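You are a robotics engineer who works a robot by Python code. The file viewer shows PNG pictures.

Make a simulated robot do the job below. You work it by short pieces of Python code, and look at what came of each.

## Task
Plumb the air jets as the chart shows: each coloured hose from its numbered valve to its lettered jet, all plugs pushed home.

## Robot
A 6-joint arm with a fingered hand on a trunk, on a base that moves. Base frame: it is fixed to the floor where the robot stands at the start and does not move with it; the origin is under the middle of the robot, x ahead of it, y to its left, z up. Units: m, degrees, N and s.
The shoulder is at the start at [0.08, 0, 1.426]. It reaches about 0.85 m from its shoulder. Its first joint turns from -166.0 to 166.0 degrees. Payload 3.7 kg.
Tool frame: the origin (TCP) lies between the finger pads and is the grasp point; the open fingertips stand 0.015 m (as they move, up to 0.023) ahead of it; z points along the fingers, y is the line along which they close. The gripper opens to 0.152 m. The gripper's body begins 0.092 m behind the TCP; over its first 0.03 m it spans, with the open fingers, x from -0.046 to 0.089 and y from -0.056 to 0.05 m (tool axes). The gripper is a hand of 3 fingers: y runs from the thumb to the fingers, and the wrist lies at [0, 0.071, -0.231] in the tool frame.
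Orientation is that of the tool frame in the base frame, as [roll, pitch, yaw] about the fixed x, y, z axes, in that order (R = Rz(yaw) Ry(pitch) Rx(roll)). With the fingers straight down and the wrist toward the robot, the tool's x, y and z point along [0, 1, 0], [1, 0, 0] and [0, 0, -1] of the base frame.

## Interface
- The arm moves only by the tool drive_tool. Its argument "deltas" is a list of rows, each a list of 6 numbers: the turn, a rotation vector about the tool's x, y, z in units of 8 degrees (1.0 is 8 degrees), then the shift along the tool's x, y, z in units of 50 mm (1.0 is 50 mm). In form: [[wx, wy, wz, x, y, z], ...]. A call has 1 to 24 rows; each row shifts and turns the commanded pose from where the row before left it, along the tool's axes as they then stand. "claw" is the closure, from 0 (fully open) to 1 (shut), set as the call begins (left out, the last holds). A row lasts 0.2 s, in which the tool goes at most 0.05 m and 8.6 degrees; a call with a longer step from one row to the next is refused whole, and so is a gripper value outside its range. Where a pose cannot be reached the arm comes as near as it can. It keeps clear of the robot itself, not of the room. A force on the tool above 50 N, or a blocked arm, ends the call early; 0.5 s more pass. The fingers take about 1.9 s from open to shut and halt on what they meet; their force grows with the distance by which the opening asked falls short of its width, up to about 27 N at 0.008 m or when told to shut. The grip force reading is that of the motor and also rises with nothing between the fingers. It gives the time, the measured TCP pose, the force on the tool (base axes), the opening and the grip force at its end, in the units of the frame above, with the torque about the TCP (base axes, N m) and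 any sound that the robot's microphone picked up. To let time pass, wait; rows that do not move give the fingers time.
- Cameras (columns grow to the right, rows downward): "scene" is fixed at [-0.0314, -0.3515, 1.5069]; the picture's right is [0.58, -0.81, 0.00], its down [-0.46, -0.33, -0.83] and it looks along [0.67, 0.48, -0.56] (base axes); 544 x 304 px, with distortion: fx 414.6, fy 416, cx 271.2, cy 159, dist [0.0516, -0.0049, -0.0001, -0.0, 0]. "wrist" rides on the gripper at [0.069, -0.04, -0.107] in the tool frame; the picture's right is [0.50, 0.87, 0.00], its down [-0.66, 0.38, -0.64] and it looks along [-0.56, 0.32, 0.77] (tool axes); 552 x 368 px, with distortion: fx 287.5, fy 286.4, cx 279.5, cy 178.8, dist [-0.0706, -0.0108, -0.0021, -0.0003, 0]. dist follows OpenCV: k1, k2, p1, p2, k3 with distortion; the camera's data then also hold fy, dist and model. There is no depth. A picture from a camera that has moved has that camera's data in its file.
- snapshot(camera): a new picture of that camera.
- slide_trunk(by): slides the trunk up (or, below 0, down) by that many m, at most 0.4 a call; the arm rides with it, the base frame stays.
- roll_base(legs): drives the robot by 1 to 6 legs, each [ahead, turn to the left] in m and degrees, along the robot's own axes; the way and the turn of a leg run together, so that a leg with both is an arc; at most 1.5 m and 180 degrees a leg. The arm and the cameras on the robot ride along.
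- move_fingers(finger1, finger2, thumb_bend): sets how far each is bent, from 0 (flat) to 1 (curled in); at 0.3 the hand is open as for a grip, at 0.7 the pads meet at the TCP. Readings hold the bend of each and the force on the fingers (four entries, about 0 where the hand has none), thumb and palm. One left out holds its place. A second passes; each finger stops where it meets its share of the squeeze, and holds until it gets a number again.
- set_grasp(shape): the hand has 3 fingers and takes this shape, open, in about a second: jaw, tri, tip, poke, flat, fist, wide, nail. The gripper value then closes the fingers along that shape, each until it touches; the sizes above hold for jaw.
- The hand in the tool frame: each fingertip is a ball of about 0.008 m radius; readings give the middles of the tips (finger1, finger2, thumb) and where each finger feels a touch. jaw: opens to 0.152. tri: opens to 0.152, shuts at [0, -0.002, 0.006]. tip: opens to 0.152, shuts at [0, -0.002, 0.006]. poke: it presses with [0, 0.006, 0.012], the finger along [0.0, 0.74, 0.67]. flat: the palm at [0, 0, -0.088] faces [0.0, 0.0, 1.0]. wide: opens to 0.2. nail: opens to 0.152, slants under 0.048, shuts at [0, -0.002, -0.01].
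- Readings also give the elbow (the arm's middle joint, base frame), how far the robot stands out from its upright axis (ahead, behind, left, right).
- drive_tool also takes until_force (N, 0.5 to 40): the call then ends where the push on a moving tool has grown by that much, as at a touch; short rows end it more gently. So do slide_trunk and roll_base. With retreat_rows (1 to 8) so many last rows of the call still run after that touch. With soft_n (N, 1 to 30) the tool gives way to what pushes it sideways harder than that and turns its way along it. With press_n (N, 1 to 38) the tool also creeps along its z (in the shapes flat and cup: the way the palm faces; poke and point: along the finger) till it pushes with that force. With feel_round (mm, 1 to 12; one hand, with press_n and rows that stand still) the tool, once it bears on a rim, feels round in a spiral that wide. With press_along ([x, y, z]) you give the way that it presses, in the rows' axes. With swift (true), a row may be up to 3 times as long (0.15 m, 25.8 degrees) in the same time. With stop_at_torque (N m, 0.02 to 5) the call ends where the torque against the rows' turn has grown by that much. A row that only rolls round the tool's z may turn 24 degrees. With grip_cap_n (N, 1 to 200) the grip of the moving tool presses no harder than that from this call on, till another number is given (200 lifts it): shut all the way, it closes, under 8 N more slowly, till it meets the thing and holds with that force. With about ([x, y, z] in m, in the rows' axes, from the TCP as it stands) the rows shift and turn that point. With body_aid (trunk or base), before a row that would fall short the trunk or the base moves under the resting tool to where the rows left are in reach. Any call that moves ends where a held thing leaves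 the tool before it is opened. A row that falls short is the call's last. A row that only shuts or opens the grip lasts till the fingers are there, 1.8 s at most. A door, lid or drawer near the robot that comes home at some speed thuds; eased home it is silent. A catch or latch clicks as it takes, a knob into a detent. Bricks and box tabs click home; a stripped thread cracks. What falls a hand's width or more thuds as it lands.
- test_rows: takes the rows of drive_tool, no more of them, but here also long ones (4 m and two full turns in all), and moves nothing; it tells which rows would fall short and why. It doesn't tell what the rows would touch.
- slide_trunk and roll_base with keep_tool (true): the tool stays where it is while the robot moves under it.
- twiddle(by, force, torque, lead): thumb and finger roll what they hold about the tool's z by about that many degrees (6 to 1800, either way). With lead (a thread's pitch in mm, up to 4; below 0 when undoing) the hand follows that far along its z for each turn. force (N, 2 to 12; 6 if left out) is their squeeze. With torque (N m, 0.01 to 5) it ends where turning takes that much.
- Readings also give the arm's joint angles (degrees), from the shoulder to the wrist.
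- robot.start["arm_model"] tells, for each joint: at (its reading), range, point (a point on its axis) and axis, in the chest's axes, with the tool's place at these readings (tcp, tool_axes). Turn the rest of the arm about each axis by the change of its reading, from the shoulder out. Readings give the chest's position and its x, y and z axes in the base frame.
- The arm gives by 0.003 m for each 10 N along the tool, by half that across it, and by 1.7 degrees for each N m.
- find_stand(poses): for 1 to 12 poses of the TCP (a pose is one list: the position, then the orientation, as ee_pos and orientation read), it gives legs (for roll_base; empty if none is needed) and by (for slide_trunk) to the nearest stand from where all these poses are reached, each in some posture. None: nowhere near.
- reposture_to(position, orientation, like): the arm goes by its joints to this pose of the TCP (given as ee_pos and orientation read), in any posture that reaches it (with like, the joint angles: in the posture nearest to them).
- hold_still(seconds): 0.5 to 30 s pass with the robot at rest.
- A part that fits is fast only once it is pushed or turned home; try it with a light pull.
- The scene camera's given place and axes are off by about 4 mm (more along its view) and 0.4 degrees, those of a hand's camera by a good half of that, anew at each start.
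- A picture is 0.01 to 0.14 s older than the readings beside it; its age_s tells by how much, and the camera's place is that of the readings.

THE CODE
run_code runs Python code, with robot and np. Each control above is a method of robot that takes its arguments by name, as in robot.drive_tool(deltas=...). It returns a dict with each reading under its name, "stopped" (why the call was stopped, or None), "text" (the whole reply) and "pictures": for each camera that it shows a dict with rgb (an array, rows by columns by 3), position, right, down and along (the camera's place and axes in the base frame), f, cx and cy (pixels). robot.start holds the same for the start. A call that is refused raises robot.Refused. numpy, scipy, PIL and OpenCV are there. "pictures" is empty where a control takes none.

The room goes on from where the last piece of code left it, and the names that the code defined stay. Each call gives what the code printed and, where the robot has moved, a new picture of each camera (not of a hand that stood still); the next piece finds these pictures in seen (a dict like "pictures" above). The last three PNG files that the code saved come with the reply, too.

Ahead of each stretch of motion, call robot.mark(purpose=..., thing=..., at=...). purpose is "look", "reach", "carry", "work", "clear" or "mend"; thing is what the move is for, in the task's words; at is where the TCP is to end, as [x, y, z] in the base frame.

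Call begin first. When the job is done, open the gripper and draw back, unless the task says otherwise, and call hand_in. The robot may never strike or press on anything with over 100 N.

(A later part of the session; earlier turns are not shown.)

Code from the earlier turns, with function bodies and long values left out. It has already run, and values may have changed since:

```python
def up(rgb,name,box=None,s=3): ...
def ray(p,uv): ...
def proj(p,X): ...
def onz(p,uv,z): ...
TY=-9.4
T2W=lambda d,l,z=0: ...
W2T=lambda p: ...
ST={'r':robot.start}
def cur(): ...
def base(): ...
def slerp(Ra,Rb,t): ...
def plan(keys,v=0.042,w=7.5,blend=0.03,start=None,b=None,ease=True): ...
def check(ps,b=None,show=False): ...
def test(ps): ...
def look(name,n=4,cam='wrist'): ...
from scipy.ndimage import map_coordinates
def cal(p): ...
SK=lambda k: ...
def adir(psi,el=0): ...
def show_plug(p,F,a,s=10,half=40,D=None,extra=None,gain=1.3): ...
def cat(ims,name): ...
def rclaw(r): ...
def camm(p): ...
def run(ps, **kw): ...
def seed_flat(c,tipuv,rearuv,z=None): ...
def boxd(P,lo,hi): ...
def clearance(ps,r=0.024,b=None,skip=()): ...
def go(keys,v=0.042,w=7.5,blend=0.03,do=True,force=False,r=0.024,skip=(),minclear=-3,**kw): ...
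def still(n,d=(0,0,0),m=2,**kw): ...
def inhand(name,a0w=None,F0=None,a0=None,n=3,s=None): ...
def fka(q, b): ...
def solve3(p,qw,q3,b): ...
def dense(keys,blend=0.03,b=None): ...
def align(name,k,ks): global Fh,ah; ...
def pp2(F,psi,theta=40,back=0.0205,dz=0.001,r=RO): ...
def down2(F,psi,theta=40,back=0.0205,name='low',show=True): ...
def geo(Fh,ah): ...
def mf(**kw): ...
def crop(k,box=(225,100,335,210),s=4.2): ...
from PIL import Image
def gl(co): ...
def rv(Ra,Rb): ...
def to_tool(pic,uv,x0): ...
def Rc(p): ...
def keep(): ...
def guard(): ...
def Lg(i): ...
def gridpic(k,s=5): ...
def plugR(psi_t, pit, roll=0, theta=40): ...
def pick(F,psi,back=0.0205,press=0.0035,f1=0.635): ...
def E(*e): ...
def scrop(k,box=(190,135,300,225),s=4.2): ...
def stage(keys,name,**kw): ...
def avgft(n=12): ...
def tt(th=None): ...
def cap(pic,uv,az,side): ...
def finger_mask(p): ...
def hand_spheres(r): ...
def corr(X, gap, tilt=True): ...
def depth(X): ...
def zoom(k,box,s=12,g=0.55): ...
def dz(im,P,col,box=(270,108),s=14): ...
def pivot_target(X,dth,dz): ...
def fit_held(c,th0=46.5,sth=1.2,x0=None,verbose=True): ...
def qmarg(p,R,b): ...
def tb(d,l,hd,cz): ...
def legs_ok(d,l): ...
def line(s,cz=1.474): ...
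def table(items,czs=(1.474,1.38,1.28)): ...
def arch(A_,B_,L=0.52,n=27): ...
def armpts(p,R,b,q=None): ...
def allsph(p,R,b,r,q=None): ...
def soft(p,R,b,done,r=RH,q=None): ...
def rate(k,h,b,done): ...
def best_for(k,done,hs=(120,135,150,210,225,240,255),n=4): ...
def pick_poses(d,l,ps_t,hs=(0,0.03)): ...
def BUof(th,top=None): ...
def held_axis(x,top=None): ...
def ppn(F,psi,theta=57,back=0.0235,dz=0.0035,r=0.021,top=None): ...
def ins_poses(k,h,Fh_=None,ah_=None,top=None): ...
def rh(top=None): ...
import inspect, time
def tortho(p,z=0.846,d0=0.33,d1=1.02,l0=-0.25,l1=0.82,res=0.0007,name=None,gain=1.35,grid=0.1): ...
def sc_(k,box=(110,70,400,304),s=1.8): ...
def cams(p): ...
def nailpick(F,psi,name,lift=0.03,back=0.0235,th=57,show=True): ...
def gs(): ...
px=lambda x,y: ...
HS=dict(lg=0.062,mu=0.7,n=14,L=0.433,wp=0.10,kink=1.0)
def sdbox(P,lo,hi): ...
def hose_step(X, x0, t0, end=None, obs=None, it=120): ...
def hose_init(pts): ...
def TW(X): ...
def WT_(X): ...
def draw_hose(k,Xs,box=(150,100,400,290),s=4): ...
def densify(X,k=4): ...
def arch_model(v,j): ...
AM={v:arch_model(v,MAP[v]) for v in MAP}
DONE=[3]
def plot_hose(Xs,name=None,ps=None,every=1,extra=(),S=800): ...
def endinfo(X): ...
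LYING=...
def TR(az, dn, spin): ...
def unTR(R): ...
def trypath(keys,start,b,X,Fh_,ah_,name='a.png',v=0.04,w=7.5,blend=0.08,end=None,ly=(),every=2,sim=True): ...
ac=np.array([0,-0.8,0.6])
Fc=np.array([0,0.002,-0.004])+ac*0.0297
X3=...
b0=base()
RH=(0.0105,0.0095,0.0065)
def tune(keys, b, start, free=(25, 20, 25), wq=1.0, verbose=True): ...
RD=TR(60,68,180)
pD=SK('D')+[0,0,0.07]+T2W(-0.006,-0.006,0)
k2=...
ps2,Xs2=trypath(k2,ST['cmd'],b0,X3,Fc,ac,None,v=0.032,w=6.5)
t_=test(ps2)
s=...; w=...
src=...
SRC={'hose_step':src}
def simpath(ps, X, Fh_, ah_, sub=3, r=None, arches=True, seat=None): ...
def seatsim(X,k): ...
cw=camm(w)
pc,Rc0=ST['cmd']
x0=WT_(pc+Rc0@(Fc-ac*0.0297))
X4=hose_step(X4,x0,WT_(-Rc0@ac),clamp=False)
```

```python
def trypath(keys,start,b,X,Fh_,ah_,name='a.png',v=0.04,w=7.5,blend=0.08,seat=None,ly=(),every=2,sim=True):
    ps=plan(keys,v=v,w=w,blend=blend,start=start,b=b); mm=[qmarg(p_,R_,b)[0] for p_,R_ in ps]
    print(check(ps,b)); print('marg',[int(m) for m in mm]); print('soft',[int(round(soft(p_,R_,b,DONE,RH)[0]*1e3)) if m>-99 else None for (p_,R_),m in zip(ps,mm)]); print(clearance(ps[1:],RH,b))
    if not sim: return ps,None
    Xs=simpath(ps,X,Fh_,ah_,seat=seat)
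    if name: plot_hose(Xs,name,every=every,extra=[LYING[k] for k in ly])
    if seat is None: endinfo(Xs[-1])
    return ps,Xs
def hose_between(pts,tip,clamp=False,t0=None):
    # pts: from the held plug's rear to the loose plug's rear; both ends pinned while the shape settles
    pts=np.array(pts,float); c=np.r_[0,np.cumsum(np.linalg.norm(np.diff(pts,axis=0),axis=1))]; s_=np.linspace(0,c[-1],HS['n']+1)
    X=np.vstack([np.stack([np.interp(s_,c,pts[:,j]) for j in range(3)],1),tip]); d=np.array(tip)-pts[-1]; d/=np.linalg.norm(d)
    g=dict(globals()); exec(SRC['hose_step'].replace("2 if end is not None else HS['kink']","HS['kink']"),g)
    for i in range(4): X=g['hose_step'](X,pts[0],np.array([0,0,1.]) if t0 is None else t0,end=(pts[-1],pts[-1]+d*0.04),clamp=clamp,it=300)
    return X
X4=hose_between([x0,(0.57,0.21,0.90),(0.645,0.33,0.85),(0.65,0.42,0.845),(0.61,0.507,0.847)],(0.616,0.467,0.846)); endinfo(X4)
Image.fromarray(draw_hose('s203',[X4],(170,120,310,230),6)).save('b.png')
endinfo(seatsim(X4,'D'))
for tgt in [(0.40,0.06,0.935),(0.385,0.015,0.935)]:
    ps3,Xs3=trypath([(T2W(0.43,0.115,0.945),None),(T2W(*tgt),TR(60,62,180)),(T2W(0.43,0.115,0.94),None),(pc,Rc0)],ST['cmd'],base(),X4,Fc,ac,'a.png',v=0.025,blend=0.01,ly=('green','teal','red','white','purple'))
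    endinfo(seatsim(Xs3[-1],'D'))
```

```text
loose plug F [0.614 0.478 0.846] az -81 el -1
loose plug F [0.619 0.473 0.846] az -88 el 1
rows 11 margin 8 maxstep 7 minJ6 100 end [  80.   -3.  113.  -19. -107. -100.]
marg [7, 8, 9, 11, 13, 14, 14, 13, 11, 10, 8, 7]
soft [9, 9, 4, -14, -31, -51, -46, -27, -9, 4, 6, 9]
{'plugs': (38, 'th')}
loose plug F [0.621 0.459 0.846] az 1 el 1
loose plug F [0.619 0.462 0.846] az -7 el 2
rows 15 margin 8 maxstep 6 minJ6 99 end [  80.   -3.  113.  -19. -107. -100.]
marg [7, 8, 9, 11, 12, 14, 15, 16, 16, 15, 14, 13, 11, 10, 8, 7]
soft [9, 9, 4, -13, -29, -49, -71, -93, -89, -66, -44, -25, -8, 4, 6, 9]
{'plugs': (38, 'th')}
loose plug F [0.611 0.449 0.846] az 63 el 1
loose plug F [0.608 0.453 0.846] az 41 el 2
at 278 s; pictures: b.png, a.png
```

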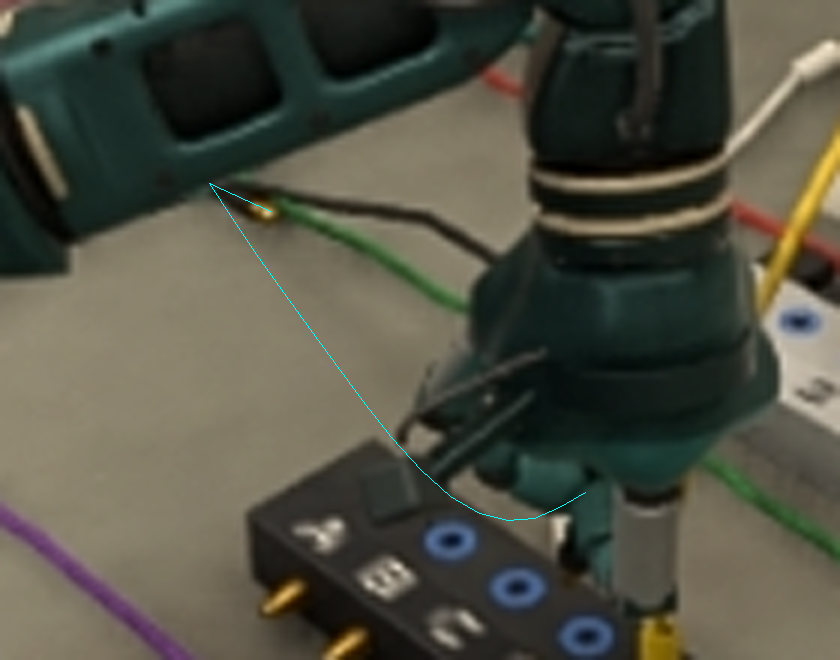

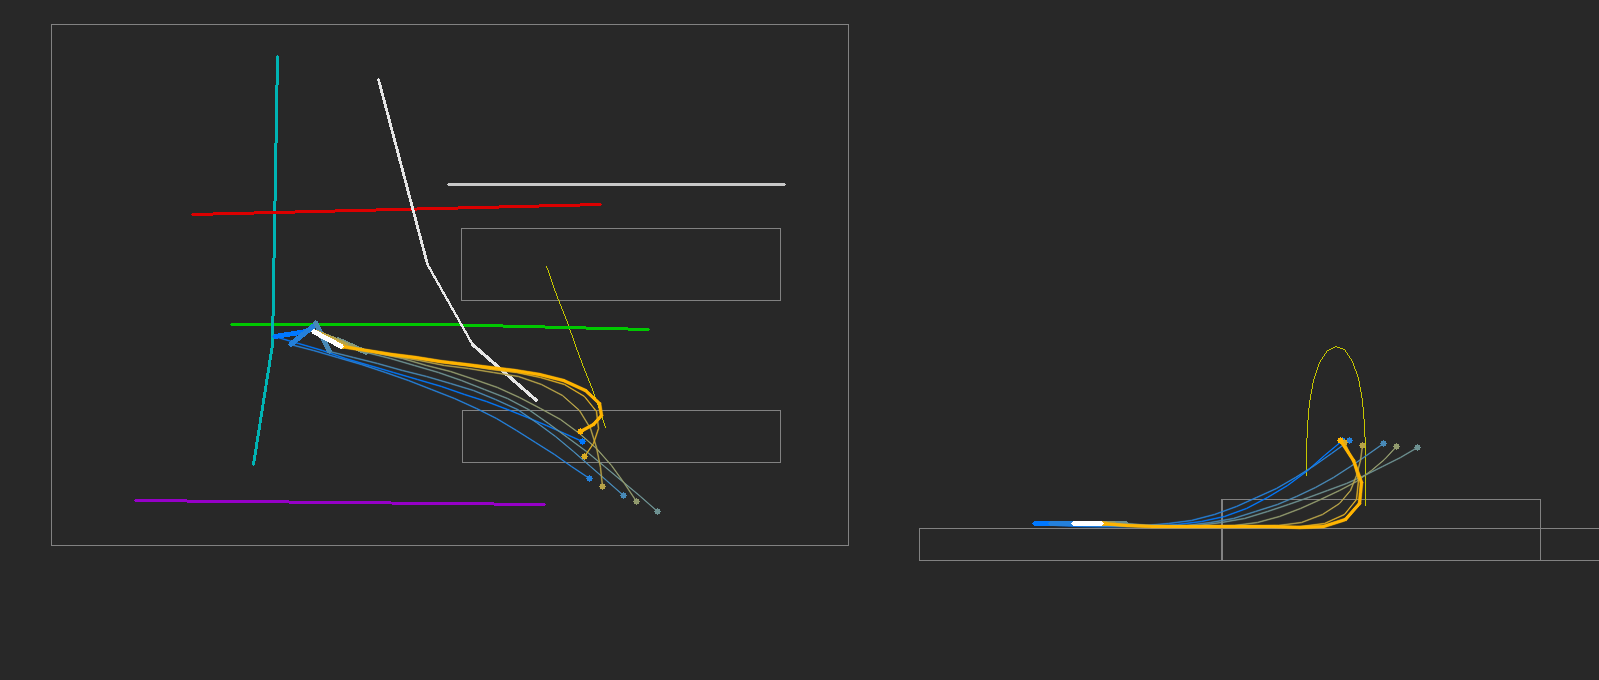

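```python
robot.mark(purpose='mend',thing='black hose, loose plug folded back',at=[float(x) for x in T2W(0.39,0.025,0.935)])
pDh,RDh=ST['cmd']
go([(T2W(0.43,0.11,0.945),None),(T2W(0.39,0.025,0.935),TR(68,62,180))],v=0.025,blend=0.02,r=RH); gs()
s=look('s204',4,'scene'); w=look('k1f',4)
up(s['rgb'],'a.png',(140,90,380,304),5)
up(w['rgb'],'b.png',None,2.2)
```

```text
rows 8 margin 9 maxstep 6 minJ6 97 end [ 112.    1.  105.   -9.  -97. -136.] | every row is in reach | {}
t 279.8 pos [0.4373, 0.025, 0.9428] ori [155.1, 0.0, 144.7] F [-0.3, 1.0, -1.5] ff [0.0, 0.0, 0.0, 0.0] chz 1.4757 stop stopped in row 6: the held thing left the tool; the commande []
Traceback (most recent call last):
  File "code187", line 3, in <module>
    go([(T2W(0.43,0.11,0.945),None),(T2W(0.39,0.025,0.935),TR(68,62,180))],v=0.025,blend=0.02,r=RH); gs()
                                                                                                     ~~^^
  File "code171", line 3, in gs
    r=ST['r']; print([r['finger forces'][i] for i in (0,1,4)],np.round(np.array(r['fingertips'])*1e3,1).tolist(),np.round(np.array([t if t else [0,0,0] for t in r['touch']])*1e3,1).tolist())
                                                                                                                                                                 ~^^^^^^^^^
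KeyError: 'touch'
at 280 s; pictures: scene, wrist
```

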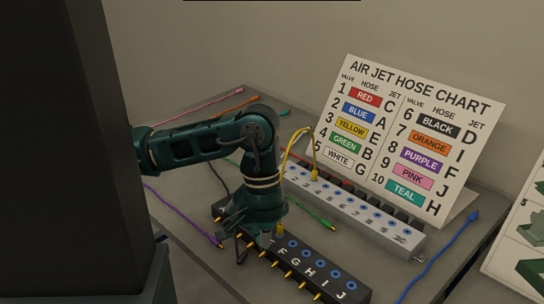

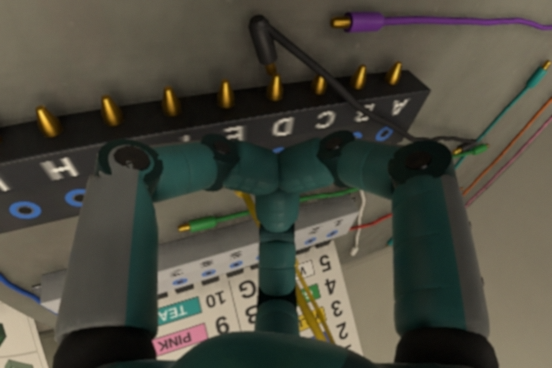

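```python
def gs(): 
    r=ST['r']; print([r['finger forces'][i] for i in (0,1,4)],np.round(np.array(r['fingertips'])*1e3,1).tolist(),np.round(np.array([t if t else [0,0,0] for t in r.get('touch',[])])*1e3,1).tolist())
print(ST['r']['text'][:900])
s=look('s204',6,'scene'); w=look('k1f',8)
up(s['rgb'],'a.png',(150,110,340,290),6)
Image.fromarray(zoom('k1f',(225,0,552,200),4.5,0.6)).save('b.png')
cw=camm(w); F1,ps1_,sc=seed_flat(cw,(273,74),(257,17)); print(W2T(F1),ps1_-TY,sc)
Image.fromarray(show_plug(cw,F1,adir(ps1_),s=8,half=45)).save('c.png')
```

```text
time_s: 279.8
ee_pos: [0.4373, 0.025, 0.9428]
orientation: [155.1, 0.0, 144.7]
force: [-0.3, 1.0, -1.5]
wrist_torque: [-0.03, 0.01, -0.01]
grip_width: 0.0005
finger_force: 10.6
shape: nail
bend: [0.75, 0.75, 0.91]
finger forces: [0.0, 0.0, 0.1, 0.0, 0.0, 0.0]
fingertips: [[0.0064, 0.0035, -0.0098], [-0.0057, 0.0031, -0.0104], [0.0002, -0.0063, -0.0121]]
joint angles: [96.3, -7.2, 0.0, 115.5, -13.9, -101.5, -118.3]
elbow: [0.2872, 0.2213, 1.1329]
joints allow a turn about the tool's z of: [20.0, -50.0]
trunk travel left (down, up): [-0.836, 0.004]
robot x, y, heading: [0.2287, 0.1665, 36.5]
stands out: [0.268, 0.268, 0.304, 0.306]
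chest position: [0.2282, 0.1677, 1.4757]
chest axes: [[0.8047, 0.5936, -0.0006], [-0.5936, 0.8047, -0.0007], [0.0, 0.0009, 1.0]]
stopped in row 6: the held thing left the tool; the commanded pose is now the measured one
[0.4271 0.1284 0.8465] 19.285794717633998 1.5726539602564995
at 280 s; pictures: a.png, b.png, c.png
```

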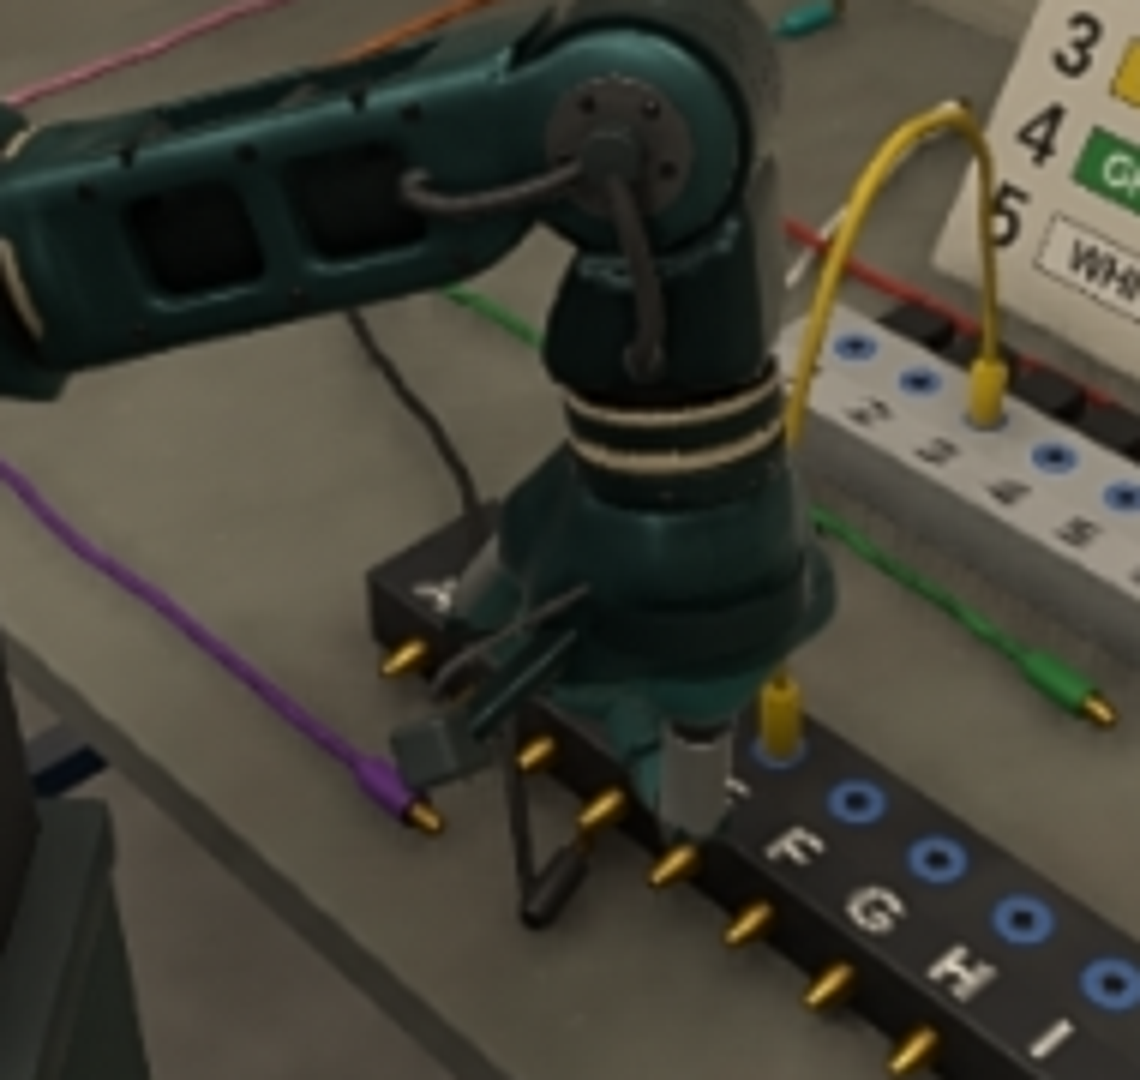

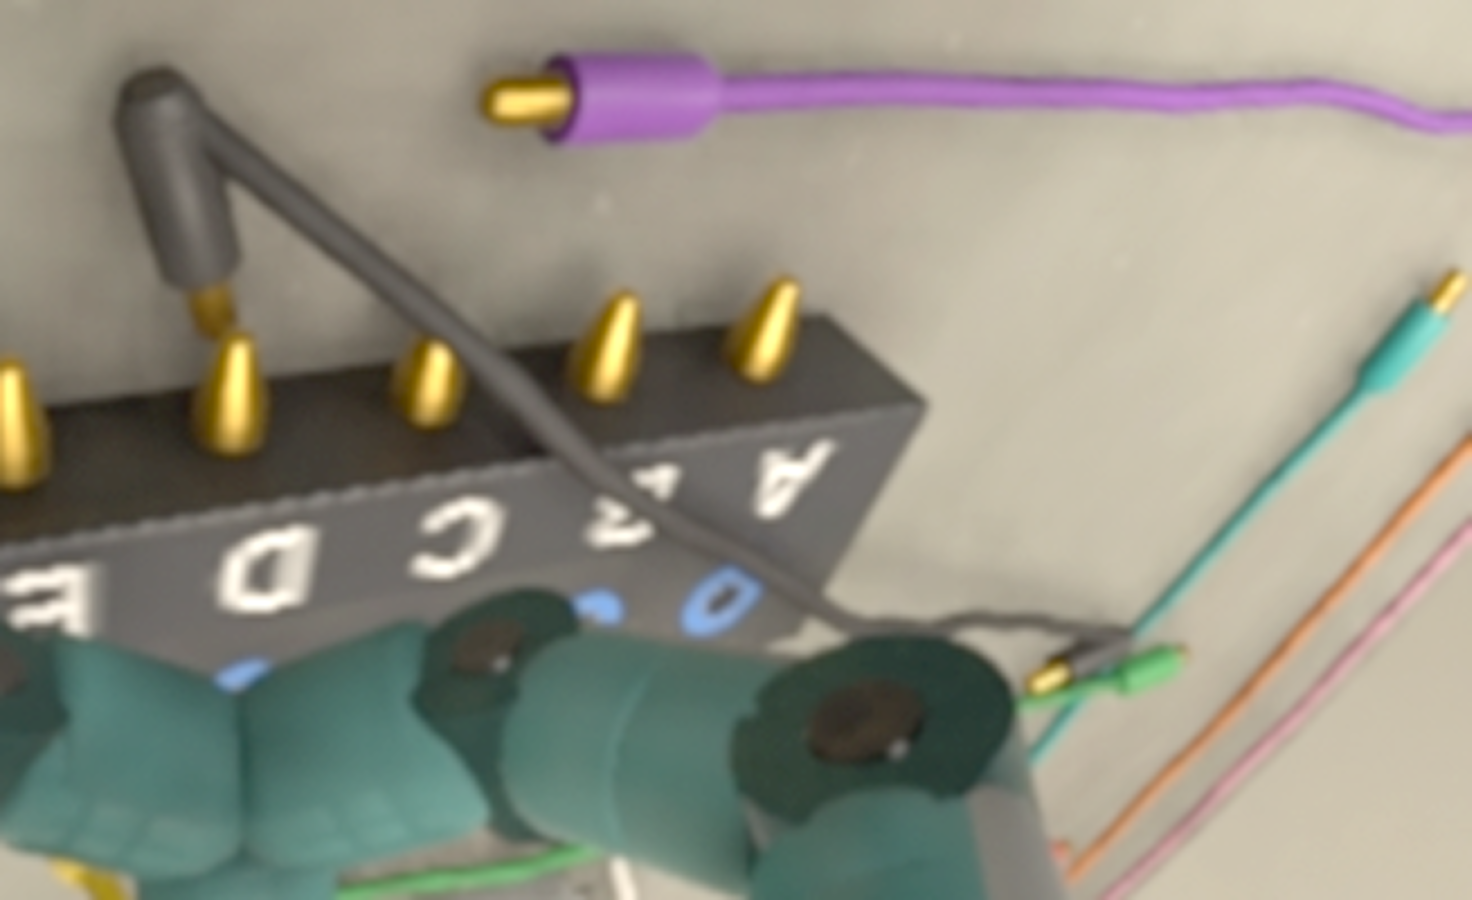

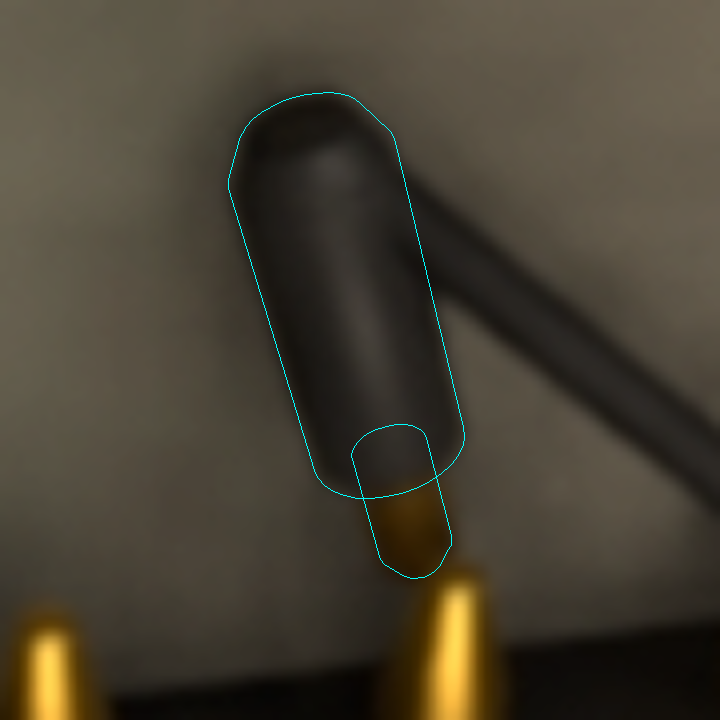

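```python
cw=camm(w); cs=cams(s)
for uv in [(330,80),(349,98),(365,112),(383,122),(400,131),(412,138)]: print(uv,np.round(W2T(onz(cw,uv,0.8785)),4))
print('scene',[np.round(W2T(onz(cs,uv,z_)),3) for uv,z_ in [((230,196.7),0.8785),((222,181),0.855),((210,164),0.843)]])
print('plug2',W2T(onz(cw,(475,142),0.8465)),W2T(onz(cw,(454,152),0.8465)))
HS['L']=0.44
for k,az_ in (('6',180),('8',180),('10',172)):
    v_=WT_(SK(k))+[0,0,0.0297]; d_=np.array([np.cos(np.radians(az_)),np.sin(np.radians(az_)),0])
    X=hose_init([v_,v_+[0,0,0.03]+d_*0.02,v_+d_*0.10+[0,0,0.02],v_+d_*0.24+[0,0,-0.024],v_+d_*0.39+[0,0,-0.05],v_+d_*0.39+[0,0,-0.09]])
    for i in range(10): X=hose_step(X,v_,np.array([0,0,1.]),it=400)
    print(k,np.round(X[[4,8,10,12,13,14,15]],3).tolist())
print(rclaw(0.016),rclaw(0.021))
```

```text
(330, 80) [0.4284 0.1609 0.8785]
(349, 98) [0.4463 0.1823 0.8785]
(365, 112) [0.4632 0.2037 0.8785]
(383, 122) [0.4788 0.2297 0.8785]
(400, 131) [0.4957 0.2586 0.8785]
(412, 138) [0.5107 0.2831 0.8785]
scene [array([0.501, 0.26 , 0.878]), array([0.545, 0.347, 0.855]), array([0.581, 0.444, 0.843])]
plug2 [0.598  0.4992 0.8465] [0.6107 0.459  0.8465]
6 [[0.597, 0.056, 0.95], [0.483, 0.056, 0.899], [0.427, 0.056, 0.87], [0.371, 0.056, 0.841], [0.346, 0.056, 0.822], [0.321, 0.056, 0.803], [0.315, 0.056, 0.763]]
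8 [[0.597, -0.018, 0.95], [0.483, -0.018, 0.899], [0.427, -0.018, 0.87], [0.371, -0.018, 0.841], [0.346, -0.018, 0.822], [0.321, -0.018, 0.803], [0.315, -0.018, 0.763]]
10 [[0.597, -0.093, 0.95], [0.483, -0.093, 0.899], [0.427, -0.093, 0.87], [0.371, -0.093, 0.841], [0.346, -0.093, 0.822], [0.321, -0.093, 0.803], [0.315, -0.093, 0.763]]
0.8989501312335958 0.8333333333333333
at 280 s; pictures: none, as the robot has not moved
```

```python
def jt(items,stands=((0,1.474),(-0.1,1.474),(0.09,1.474),(-0.1,1.38))):
    for nm_,P in items:
        o=[]
        for s_,cz in stands:
            r_=[qmarg(p_,R_,line(s_,cz)) for p_,R_ in P]; m=min(x[0] for x in r_); q=r_[min(1,len(r_)-1)][1]
            o.append('%4.0f %-33s'%(m,'' if q is None else ' '.join('%4.0f'%x for x in q)))
        print('%-12s'%nm_,'|'.join(o))
for top in ('f1','th'):
    ST['top']=top; print(top)
    jt([('pick62',pick_poses(0.56,0.42,62)),('pick85',pick_poses(0.53,0.45,85)),('D135',ins_poses('D',135)),('D225',ins_poses('D',225)),('6 180',ins_poses('6',180)),('6 210',ins_poses('6',210)),('6 225',ins_poses('6',225))])
```

```text
f1
pick62          5   39    3   85   28 -110   -1    |  14   30   18   64   30 -101    5    |  -1   52   -8   97   22 -116  -14    |  -4   30   17   87   34 -119   17    
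pick85         -1   32    7   80   20 -116  -18    |  10   25   25   53   23 -105  -14    |  -6   43   -5   94   15 -121  -28    | -10   25   22   78   27 -125   -3    
D135           -4   28  -20   95  -71  -93  -32    |   9   17   -5   82  -68 -104  -30    |  33   56  -31  100  -79  -66  -34    |   3   17   -8  106  -74 -111  -51    
D225           23  120   -9   86   74  -80  120    |  15   94  -13   90   78  -55  126    |  18  135    1   76   71  -94  115    |   8   94  -16  113   66  -62  149    
6 180          18   75    1   75  -57   -7  -81    |  23   58    9   66  -82  -22  -50    |  -1   93   -0   77   69  -12  148    |  22   58    5   91  -44  -33  -93    
6 210          17   91   13   60   84  -37  125    |  -6   75   15   56   89  -22  125    |  14  105   15   56   82  -51  121    |  -7   75   11   84   46  -32  173    
6 225          17   94   24   42   86  -54  113    |  23   80   26   38   93  -41  112    |  10  107   30   31   84  -65  106    |   6   80   18   73   64  -46  150    
th
pick62         10   49  -11   86   78  -63   82    |  20   34    2   73   80  -48   85    |  12   73  -18   92   74  -85   75    |  17   34   -2   98   64  -55  111    
pick85         16   47   -3   79   74  -82   77    |  29   34   10   62   78  -70   77    |  13   65  -12   87   70  -99   71    |  24   34    6   89   71  -76  100    
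D135            6   62  -22  113   -3  -86   29    |   8   39  -11  105   -5  -90   51    |   8   95  -25  115    0  -84   -4    | -11   39  -10  124   -5 -111   49    
D225           13   99   -5  100    6  -95  -98    |  14   78   -5   99    6  -93  -76    |  12  117   -1   95    6  -97 -115    |  -6   78   -3  118    7 -113  -74    
6 180          20   78   15   74    3  -84  -32    |  24   64   22   64    2  -80  -19    |  18   91   13   76    5  -86  -46    |   4   64   21   85    2 -101  -18    
6 210          22   83   25   59    6  -81  -68    |   7   71   30   49    5  -76  -56    |  16   95   24   59    6  -83  -80    |  10   71   28   74    5  -98  -54    
6 225          29   84   32   46    6  -77  -85    | -99   72   40   32    6  -69  -74    |  28   96   32   46    6  -78  -96    |  13   72   33   65    6  -96  -71
at 280 s; pictures: none, as the robot has not moved
```

```python
ST['top']='th'; ST['cmd']=cur(); RH=(0.016,0.016,0.016)
def VR(thaz,dn=90): return TR(thaz,dn,0)   # thumb toward table azimuth thaz
pH=T2W(0.568,0.41,0.8395+0.0005)
RH_=VR(40,90)
keys=[(T2W(0.45,0.20,0.955),TR(80,72,180)),(T2W(0.53,0.33,0.93),VR(-20,92)),(pH+[0,0,0.035],RH_)]
ps,_=trypath(keys,ST['cmd'],base(),None,None,None,sim=False,blend=0.05); print(test(ps)); print(check(ps,show=True))
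```

```text
rows 56 margin 10 maxstep 14 minJ6 54 end [ 24.  -3.  95.  14. -54. 157.]
marg [13, 13, 11, 9, 9, 8, 7, 6, 6, 5, 5, 5, 5, 6, 6, 5, 5, 4, 3, 2, 2, 1, 0, 0, -1, -2, -2, -3, -4, -5, -5, -6, -6, -6, -6, -6, -5, -5, -4, -3, -2, 0, 0, 1, 3, 4, 5, 6, 8, 9, 10, 11, 12, 13, 14, 15, 14]
soft [-16, -11, -40, -54, -51, -51, -58, -67, -74, -68, -66, -70, -78, -89, -100, -100, -100, -100, -100, -100, -100, -100, -100, -100, -100, -100, -100, -100, -100, -100, -100, -100, -100, -100, -100, -100, -100, -100, -100, -100, -100, -100, -100, -100, -100, -100, -100, -100, -100, -100, -100, -100, -100, -100, -100, -100, -100]
{'table': (19, 'th'), 'jets': (20, 'th')}
would fall short: row 13, 14, 15, 16, 17, 18, 19, 20, 21, 22, 23, 24 (row 13: the arm would meet the robot's body; short by 0.007 m and 16.0 degrees; another posture of the arm reaches the last pose; with body_aid the robot looks for a place from which the rows are in reach)
fingertips at the last pose, as now bent (base frame): [[0.627, 0.303, 0.886], [0.621, 0.315, 0.886], [0.633, 0.315, 0.886]]
[[  96.   -7.  116.  -14. -102. -118.]
 [  91.  -10.  118.  -16. -102. -116.]
 [  79.  -13.  122.  -19. -103. -112.]
 [  66.  -14.  124.  -22. -105. -106.]
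 [  60.  -14.  124.  -23. -103. -107.]
 [  56.  -15.  124.  -23. -101. -110.]
 [  52.  -15.  124.  -23.  -98. -113.]
 [  48.  -15.  123.  -24.  -96. -115.]
 [  44.  -14.  123.  -24.  -93. -118.]
 [  40.  -14.  122.  -24.  -90. -121.]
 [  37.  -14.  121.  -24.  -87. -124.]
 [  33.  -13.  119.  -25.  -84. -127.]
 [  30.  -12.  118.  -25.  -81. -130.]
 [  26.  -12.  116.  -25.  -78. -133.]
 [  23.  -11.  114.  -26.  -75. -137.]
 [  25.  -12.  114.  -25.  -74. -131.]
 [  27.  -12.  115.  -24.  -74. -125.]
 [  28.  -13.  115.  -23.  -73. -119.]
 [  30.  -14.  115.  -22.  -73. -113.]
 [  31.  -15.  115.  -21.  -73. -106.]
 [  32.  -16.  115.  -21.  -72. -100.]
 [  33.  -17.  115.  -20.  -72.  -93.]
 [  34.  -18.  115.  -19.  -71.  -86.]
 [  34.  -19.  114.  -18.  -71.  -79.]
 [  34.  -20.  114.  -17.  -70.  -71.]
 [  34.  -21.  113.  -16.  -70.  -64.]
 [  33.  -22.  113.  -15.  -69.  -56.]
 [  32.  -22.  112.  -14.  -68.  -48.]
 [  31.  -23.  111.  -12.  -68.  -40.]
 [  30.  -23.  110.  -11.  -67.  -31.]
 [  28.  -24.  109.  -10.  -67.  -23.]
 [  26.  -24.  108.   -9.  -66.  -14.]
 [  23.  -24.  107.   -8.  -65.   -5.]
 [  21.  -23.  106.   -6.  -65.    4.]
 [  19.  -23.  106.   -5.  -64.   13.]
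 [  17.  -22.  105.   -4.  -63.   22.]
 [  15.  -21.  104.   -3.  -63.   30.]
 [  13.  -21.  104.   -2.  -62.   39.]
 [  11.  -20.  103.   -1.  -62.   47.]
 [  10.  -19.  103.    0.  -61.   55.]
 [  10.  -18.  102.    1.  -61.   62.]
 [   9.  -17.  102.    2.  -60.   69.]
 [   9.  -15.  101.    3.  -60.   76.]
 [   9.  -14.  101.    4.  -59.   83.]
 [   9.  -13.  101.    5.  -59.   90.]
 [  10.  -12.  100.    6.  -58.   96.]
 [  11.  -11.  100.    7.  -58.  103.]
 [  12.  -10.  100.    8.  -57.  109.]
 [  13.   -9.   99.    9.  -57.  115.]
 [  14.   -8.   99.    9.  -57.  121.]
 [  15.   -7.   98.   10.  -56.  127.]
 [  17.   -6.   98.   11.  -56.  133.]
 [  18.   -5.   97.   12.  -55.  138.]
 [  20.   -4.   96.   13.  -55.  144.]
 [  22.   -4.   96.   13.  -54.  150.]
 [  23.   -3.   95.   14.  -54.  155.]
 [  24.   -3.   95.   14.  -54.  157.]]
rows 56 margin 10 maxstep 14 minJ6 54 end [ 24.  -3.  95.  14. -54. 157.]
at 280 s; pictures: scene, wrist
```

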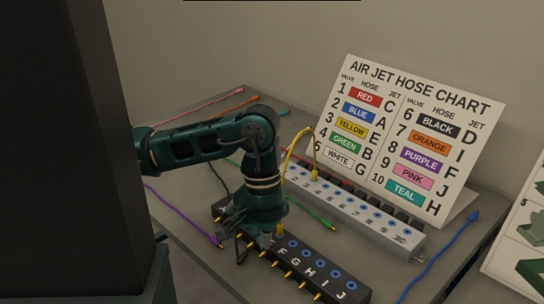

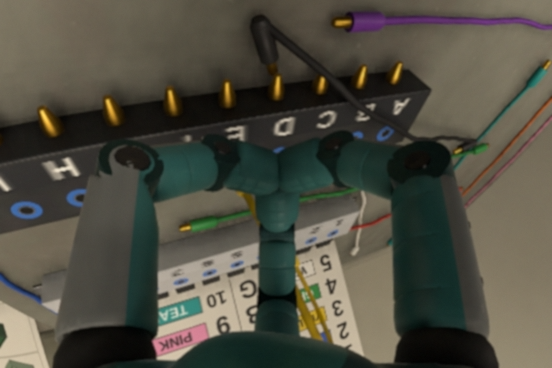

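```python
jt([('th%d'%a,[(T2W(d,l,0.84),VR(a,dn)) for d,l in ((0.568,0.41),(0.535,0.325))]) for a,dn in ((160,90),(100,90),(100,82),(220,90))])
RH_=VR(100,88)
keys=[(T2W(0.46,0.20,0.95),TR(30,70,180)),(T2W(0.54,0.33,0.92),VR(150,97)),(pH+[0,0,0.035],RH_)]
ps,_=trypath(keys,ST['cmd'],base(),None,None,None,sim=False,blend=0.05); print(test(ps))
```

```text
th160          -2   39   10   71   19 -117   30    | -99   31   30   40   22 -103   34    |  -8   50   -1   85   12 -123   18    | -11   31   24   72   27 -126   45    
th100          19   47    0   84   39  -92   78    |  32   35   14   65   40  -82   84    |  13   62   -9   93   36 -102   66    |  17   35   12   89   40  -98   98    
th100          19   52    2   79   46  -96   72    |  29   40   15   61   48  -84   77    |   7   69   -5   87   41 -108   61    |  16   40   12   86   49  -99   94    
th220          -3   28   11   70  -16 -118  -24    | -99   22   34   31  -10 -104  -15    |  -6   36   -3   87  -22 -118  -35    | -17   22   26   68  -14 -132  -21    
rows 22 margin -10 maxstep 14 minJ6 88 end [ 33.   7.  83.  42. -88.  91.]
marg [13, 11, 8, 4, 0, -5, -6, -6, -7, -8, -8, -9, -9, -9, -10, -7, -3, 1, 7, 12, 18, 24, 25]
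soft [-16, -10, -9, -18, -32, -47, -58, -69, -81, -95, -100, -100, -100, -100, -100, -100, -100, -100, -100, -100, -100, -100, -100]
{'table': (37, 'f1')}
would fall short: row 5, 6, 7, 8, 9, 10, 11, 12, 13, 14, 15, 16, 17, 18, 19, 21 (row 5: joint 5 at its end (1 is at the shoulder); short by 0.023 m and 7.0 degrees; another posture of the arm reaches the last pose; with body_aid the robot looks for a place from which the rows are in reach)
fingertips at the last pose, as now bent (base frame): [[0.634, 0.307, 0.886], [0.621, 0.308, 0.886], [0.627, 0.318, 0.887]]
at 280 s; pictures: scene, wrist
```

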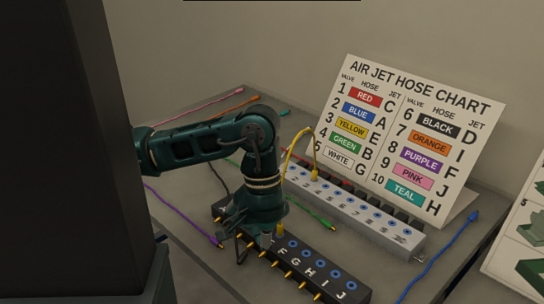

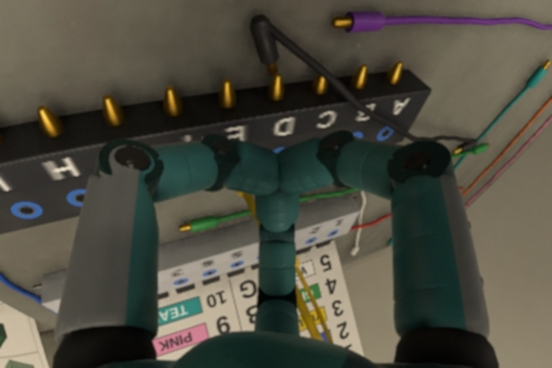

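```python
keys=[(T2W(0.465,0.19,0.95),None),(T2W(0.555,0.32,0.925),None),(pH+[0,0,0.035],RH_)]
ps,_=trypath(keys,ST['cmd'],base(),None,None,None,sim=False,blend=0.05); t_=test(ps); print(t_)
if t_.startswith('every'):
    robot.mark(purpose='mend',thing='black hose, straighten its folded plug',at=[float(x) for x in pH])
    run(ps,claw=0.885,grip_cap_n=6)
    w=look('k2a',6); s=look('s205',4,'scene')
    up(w['rgb'],'a.png',None,2.5)
    tortho(cal(w),0.843,0.45,0.72,0.25,0.62,0.0004,'b.png',1.8,0.05)
```

```text
rows 23 margin 14 maxstep 13 minJ6 88 end [ 33.   7.  83.  42. -88.  91.]
marg [13, 13, 14, 14, 15, 15, 16, 17, 18, 18, 7, 4, 3, 3, 3, 4, 6, 8, 11, 13, 16, 20, 23, 25]
soft [-16, -15, -15, -16, -19, -23, -29, -37, -48, -60, -75, -93, -100, -100, -100, -100, -100, -100, -100, -100, -100, -100, -100, -100]
{'table': (37, 'f1'), 'jets': (36, 'th')}
every row is in reach
fingertips at the last pose, as now bent (base frame): [[0.634, 0.307, 0.886], [0.621, 0.308, 0.886], [0.627, 0.318, 0.886]]
t 285.4 pos [0.6259, 0.3119, 0.8764] ori [-177.8, 0.1, 0.6] F [0.3, -0.2, -0.1] ff [0.1, 0.0, 0.1, 0.0] chz 1.4757 stop  []
at 285 s; pictures: scene, wrist, a.png, b.png
```

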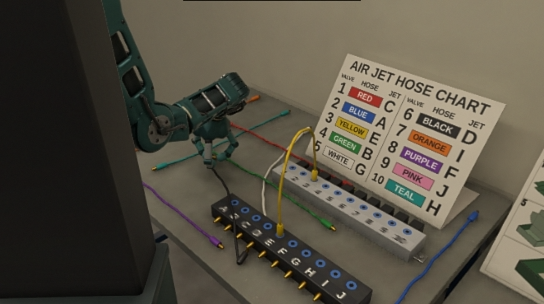

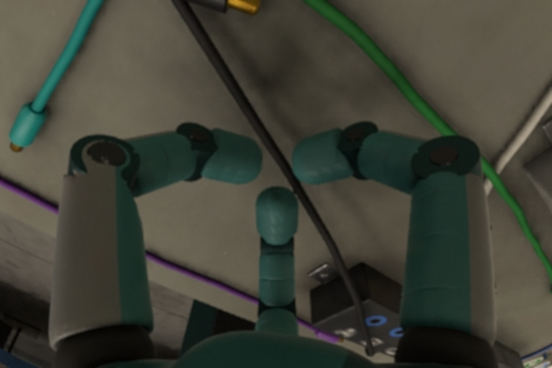

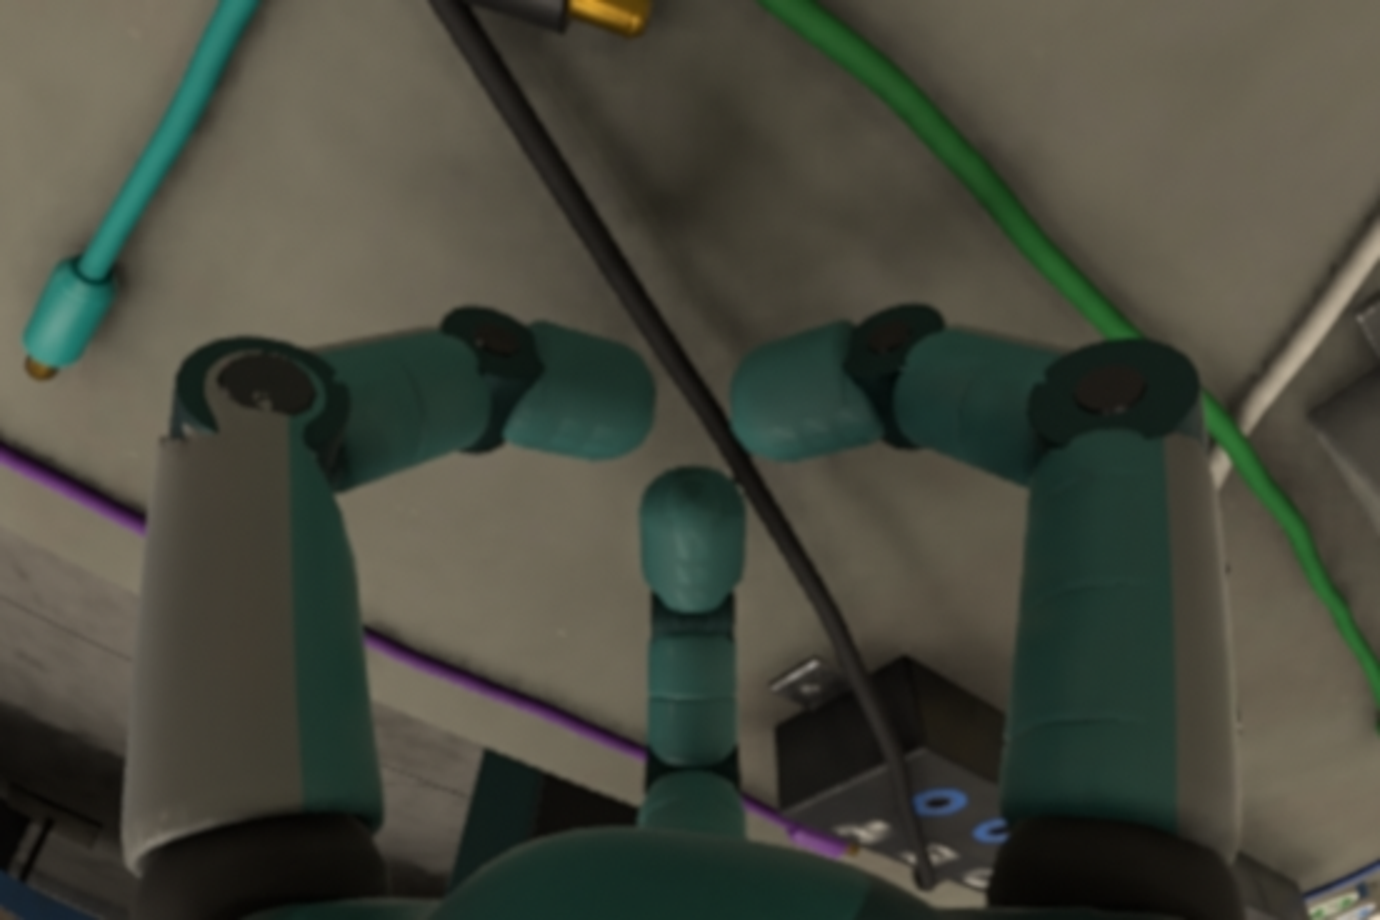

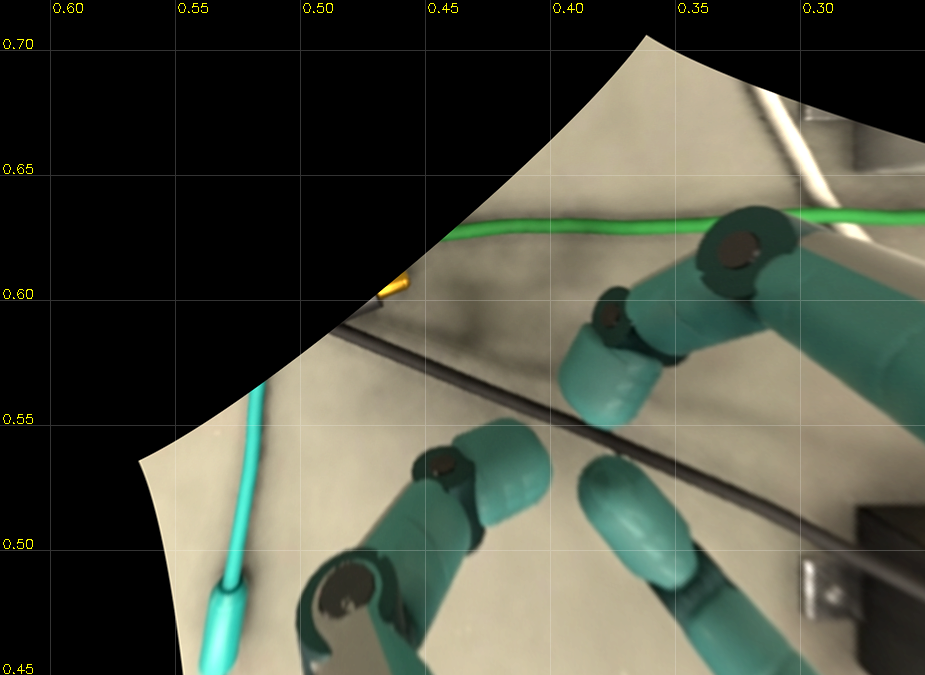

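```python
cw=camm(w); cs=cams(s)
def ridge(pic,uv,dirn,dark=True,half=5):
    t=np.arange(-half,half+.01,0.25); P=np.array(uv,float)+t[:,None]*np.array(dirn,float); g=pic['rgb'].astype(float).mean(2)
    v=map_coordinates(g,[P[:,1],P[:,0]],order=1); v=(v.max()-v) if dark else (v-v.min()); v=np.maximum(v-0.5*v.max(),0); return (P*v[:,None]).sum(0)/v.sum()
W_=[ridge(w,uv,(1,0),half=10) for uv in [(211,50),(244,107),(275,155),(318,220),(338,255)]]; print(np.round(W_,1))
S_=[ridge(s,uv,(1,0),half=4) for uv in [(216,173),(220,179),(225,186),(228,192)]]; print(np.round(S_,1))
for uv in S_:
    best=None
    for a_,b_ in zip(W_[:-1],W_[1:]):
        n_=np.cross(ray(cw,a_),ray(cw,b_)); d_=ray(cs,uv); t=(np.array(cw['position'])-cs['position'])@n_/(d_@n_); P=cs['position']+t*d_; q=proj(cw,P)
        if a_[1]-8<=q[1]<=b_[1]+8: print(np.round(W2T(P),4),np.round(q))
for z_ in (0.848,0.855): print(z_,[np.round(W2T(onz(cw,q,z_)),3) for q in W_[:3]])
```

```text
[[212.   50. ]
 [247.2 107. ]
 [278.6 155. ]
 [317.2 220. ]
 [337.  255. ]]
[[215.6 173. ]
 [220.7 179. ]
 [224.8 186. ]
 [227.7 192. ]]
[0.5526 0.3824 0.858 ] [298. 187.]
[0.5381 0.342  0.8674] [329. 241.]
0.848 [array([0.582, 0.462, 0.848]), array([0.57 , 0.433, 0.848]), array([0.557, 0.401, 0.848])]
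0.855 [array([0.585, 0.462, 0.855]), array([0.573, 0.434, 0.855]), array([0.561, 0.404, 0.855])]
at 285 s; pictures: none, as the robot has not moved
```

```python
pH=T2W(0.5635,0.41,0.8465)
go([(pH+[0,0,0.012],RH_),(pH,RH_)],v=0.012,r=0.017,blend=0.005,minclear=-5)
still(6,claw=1.0,grip_cap_n=6); gs()
look('k2b',3)
f_=ST['r']['finger forces']
if max(f_[0],f_[1],f_[4])>2:
    go([(T2W(0.555,0.39,0.856),RH_),(T2W(0.529,0.326,0.866),RH_)],v=0.018,r=0.009,blend=0.01); gs()
w=look('k2c',6); s=look('s206',4,'scene')
cat([crop('k2b'),crop('k2c')],'a.png'); up(w['rgb'],'b.png',None,2); up(s['rgb'],'c.png',(150,110,340,300),5)
```

```text
rows 4 margin 28 maxstep 3 minJ6 83 end [ 33.   7.  76.  42. -83.  87.] | every row is in reach | {'table': (8, 'f1')}
t 286.5 pos [0.6218, 0.3128, 0.8452] ori [-177.8, 0.1, 0.6] F [-0.2, -0.7, -0.6] ff [0.0, 0.0, 0.0, 0.0] chz 1.4757 stop  []
t 288.5 pos [0.6218, 0.3128, 0.8454] ori [-177.8, 0.0, 0.6] F [0.2, 0.7, 0.8] ff [0.1, 0.0, 0.1, 0.1] chz 1.4757 stop  ['mean force: [-0.09, -0.14, -0.08]']
[0.1, 0.0, 0.1] [[7.6, 4.0, -8.4], [-6.1, 3.9, -8.0], [-0.5, -4.1, -9.1]] []
at 289 s; pictures: scene, wrist, a.png, b.png, c.png
```

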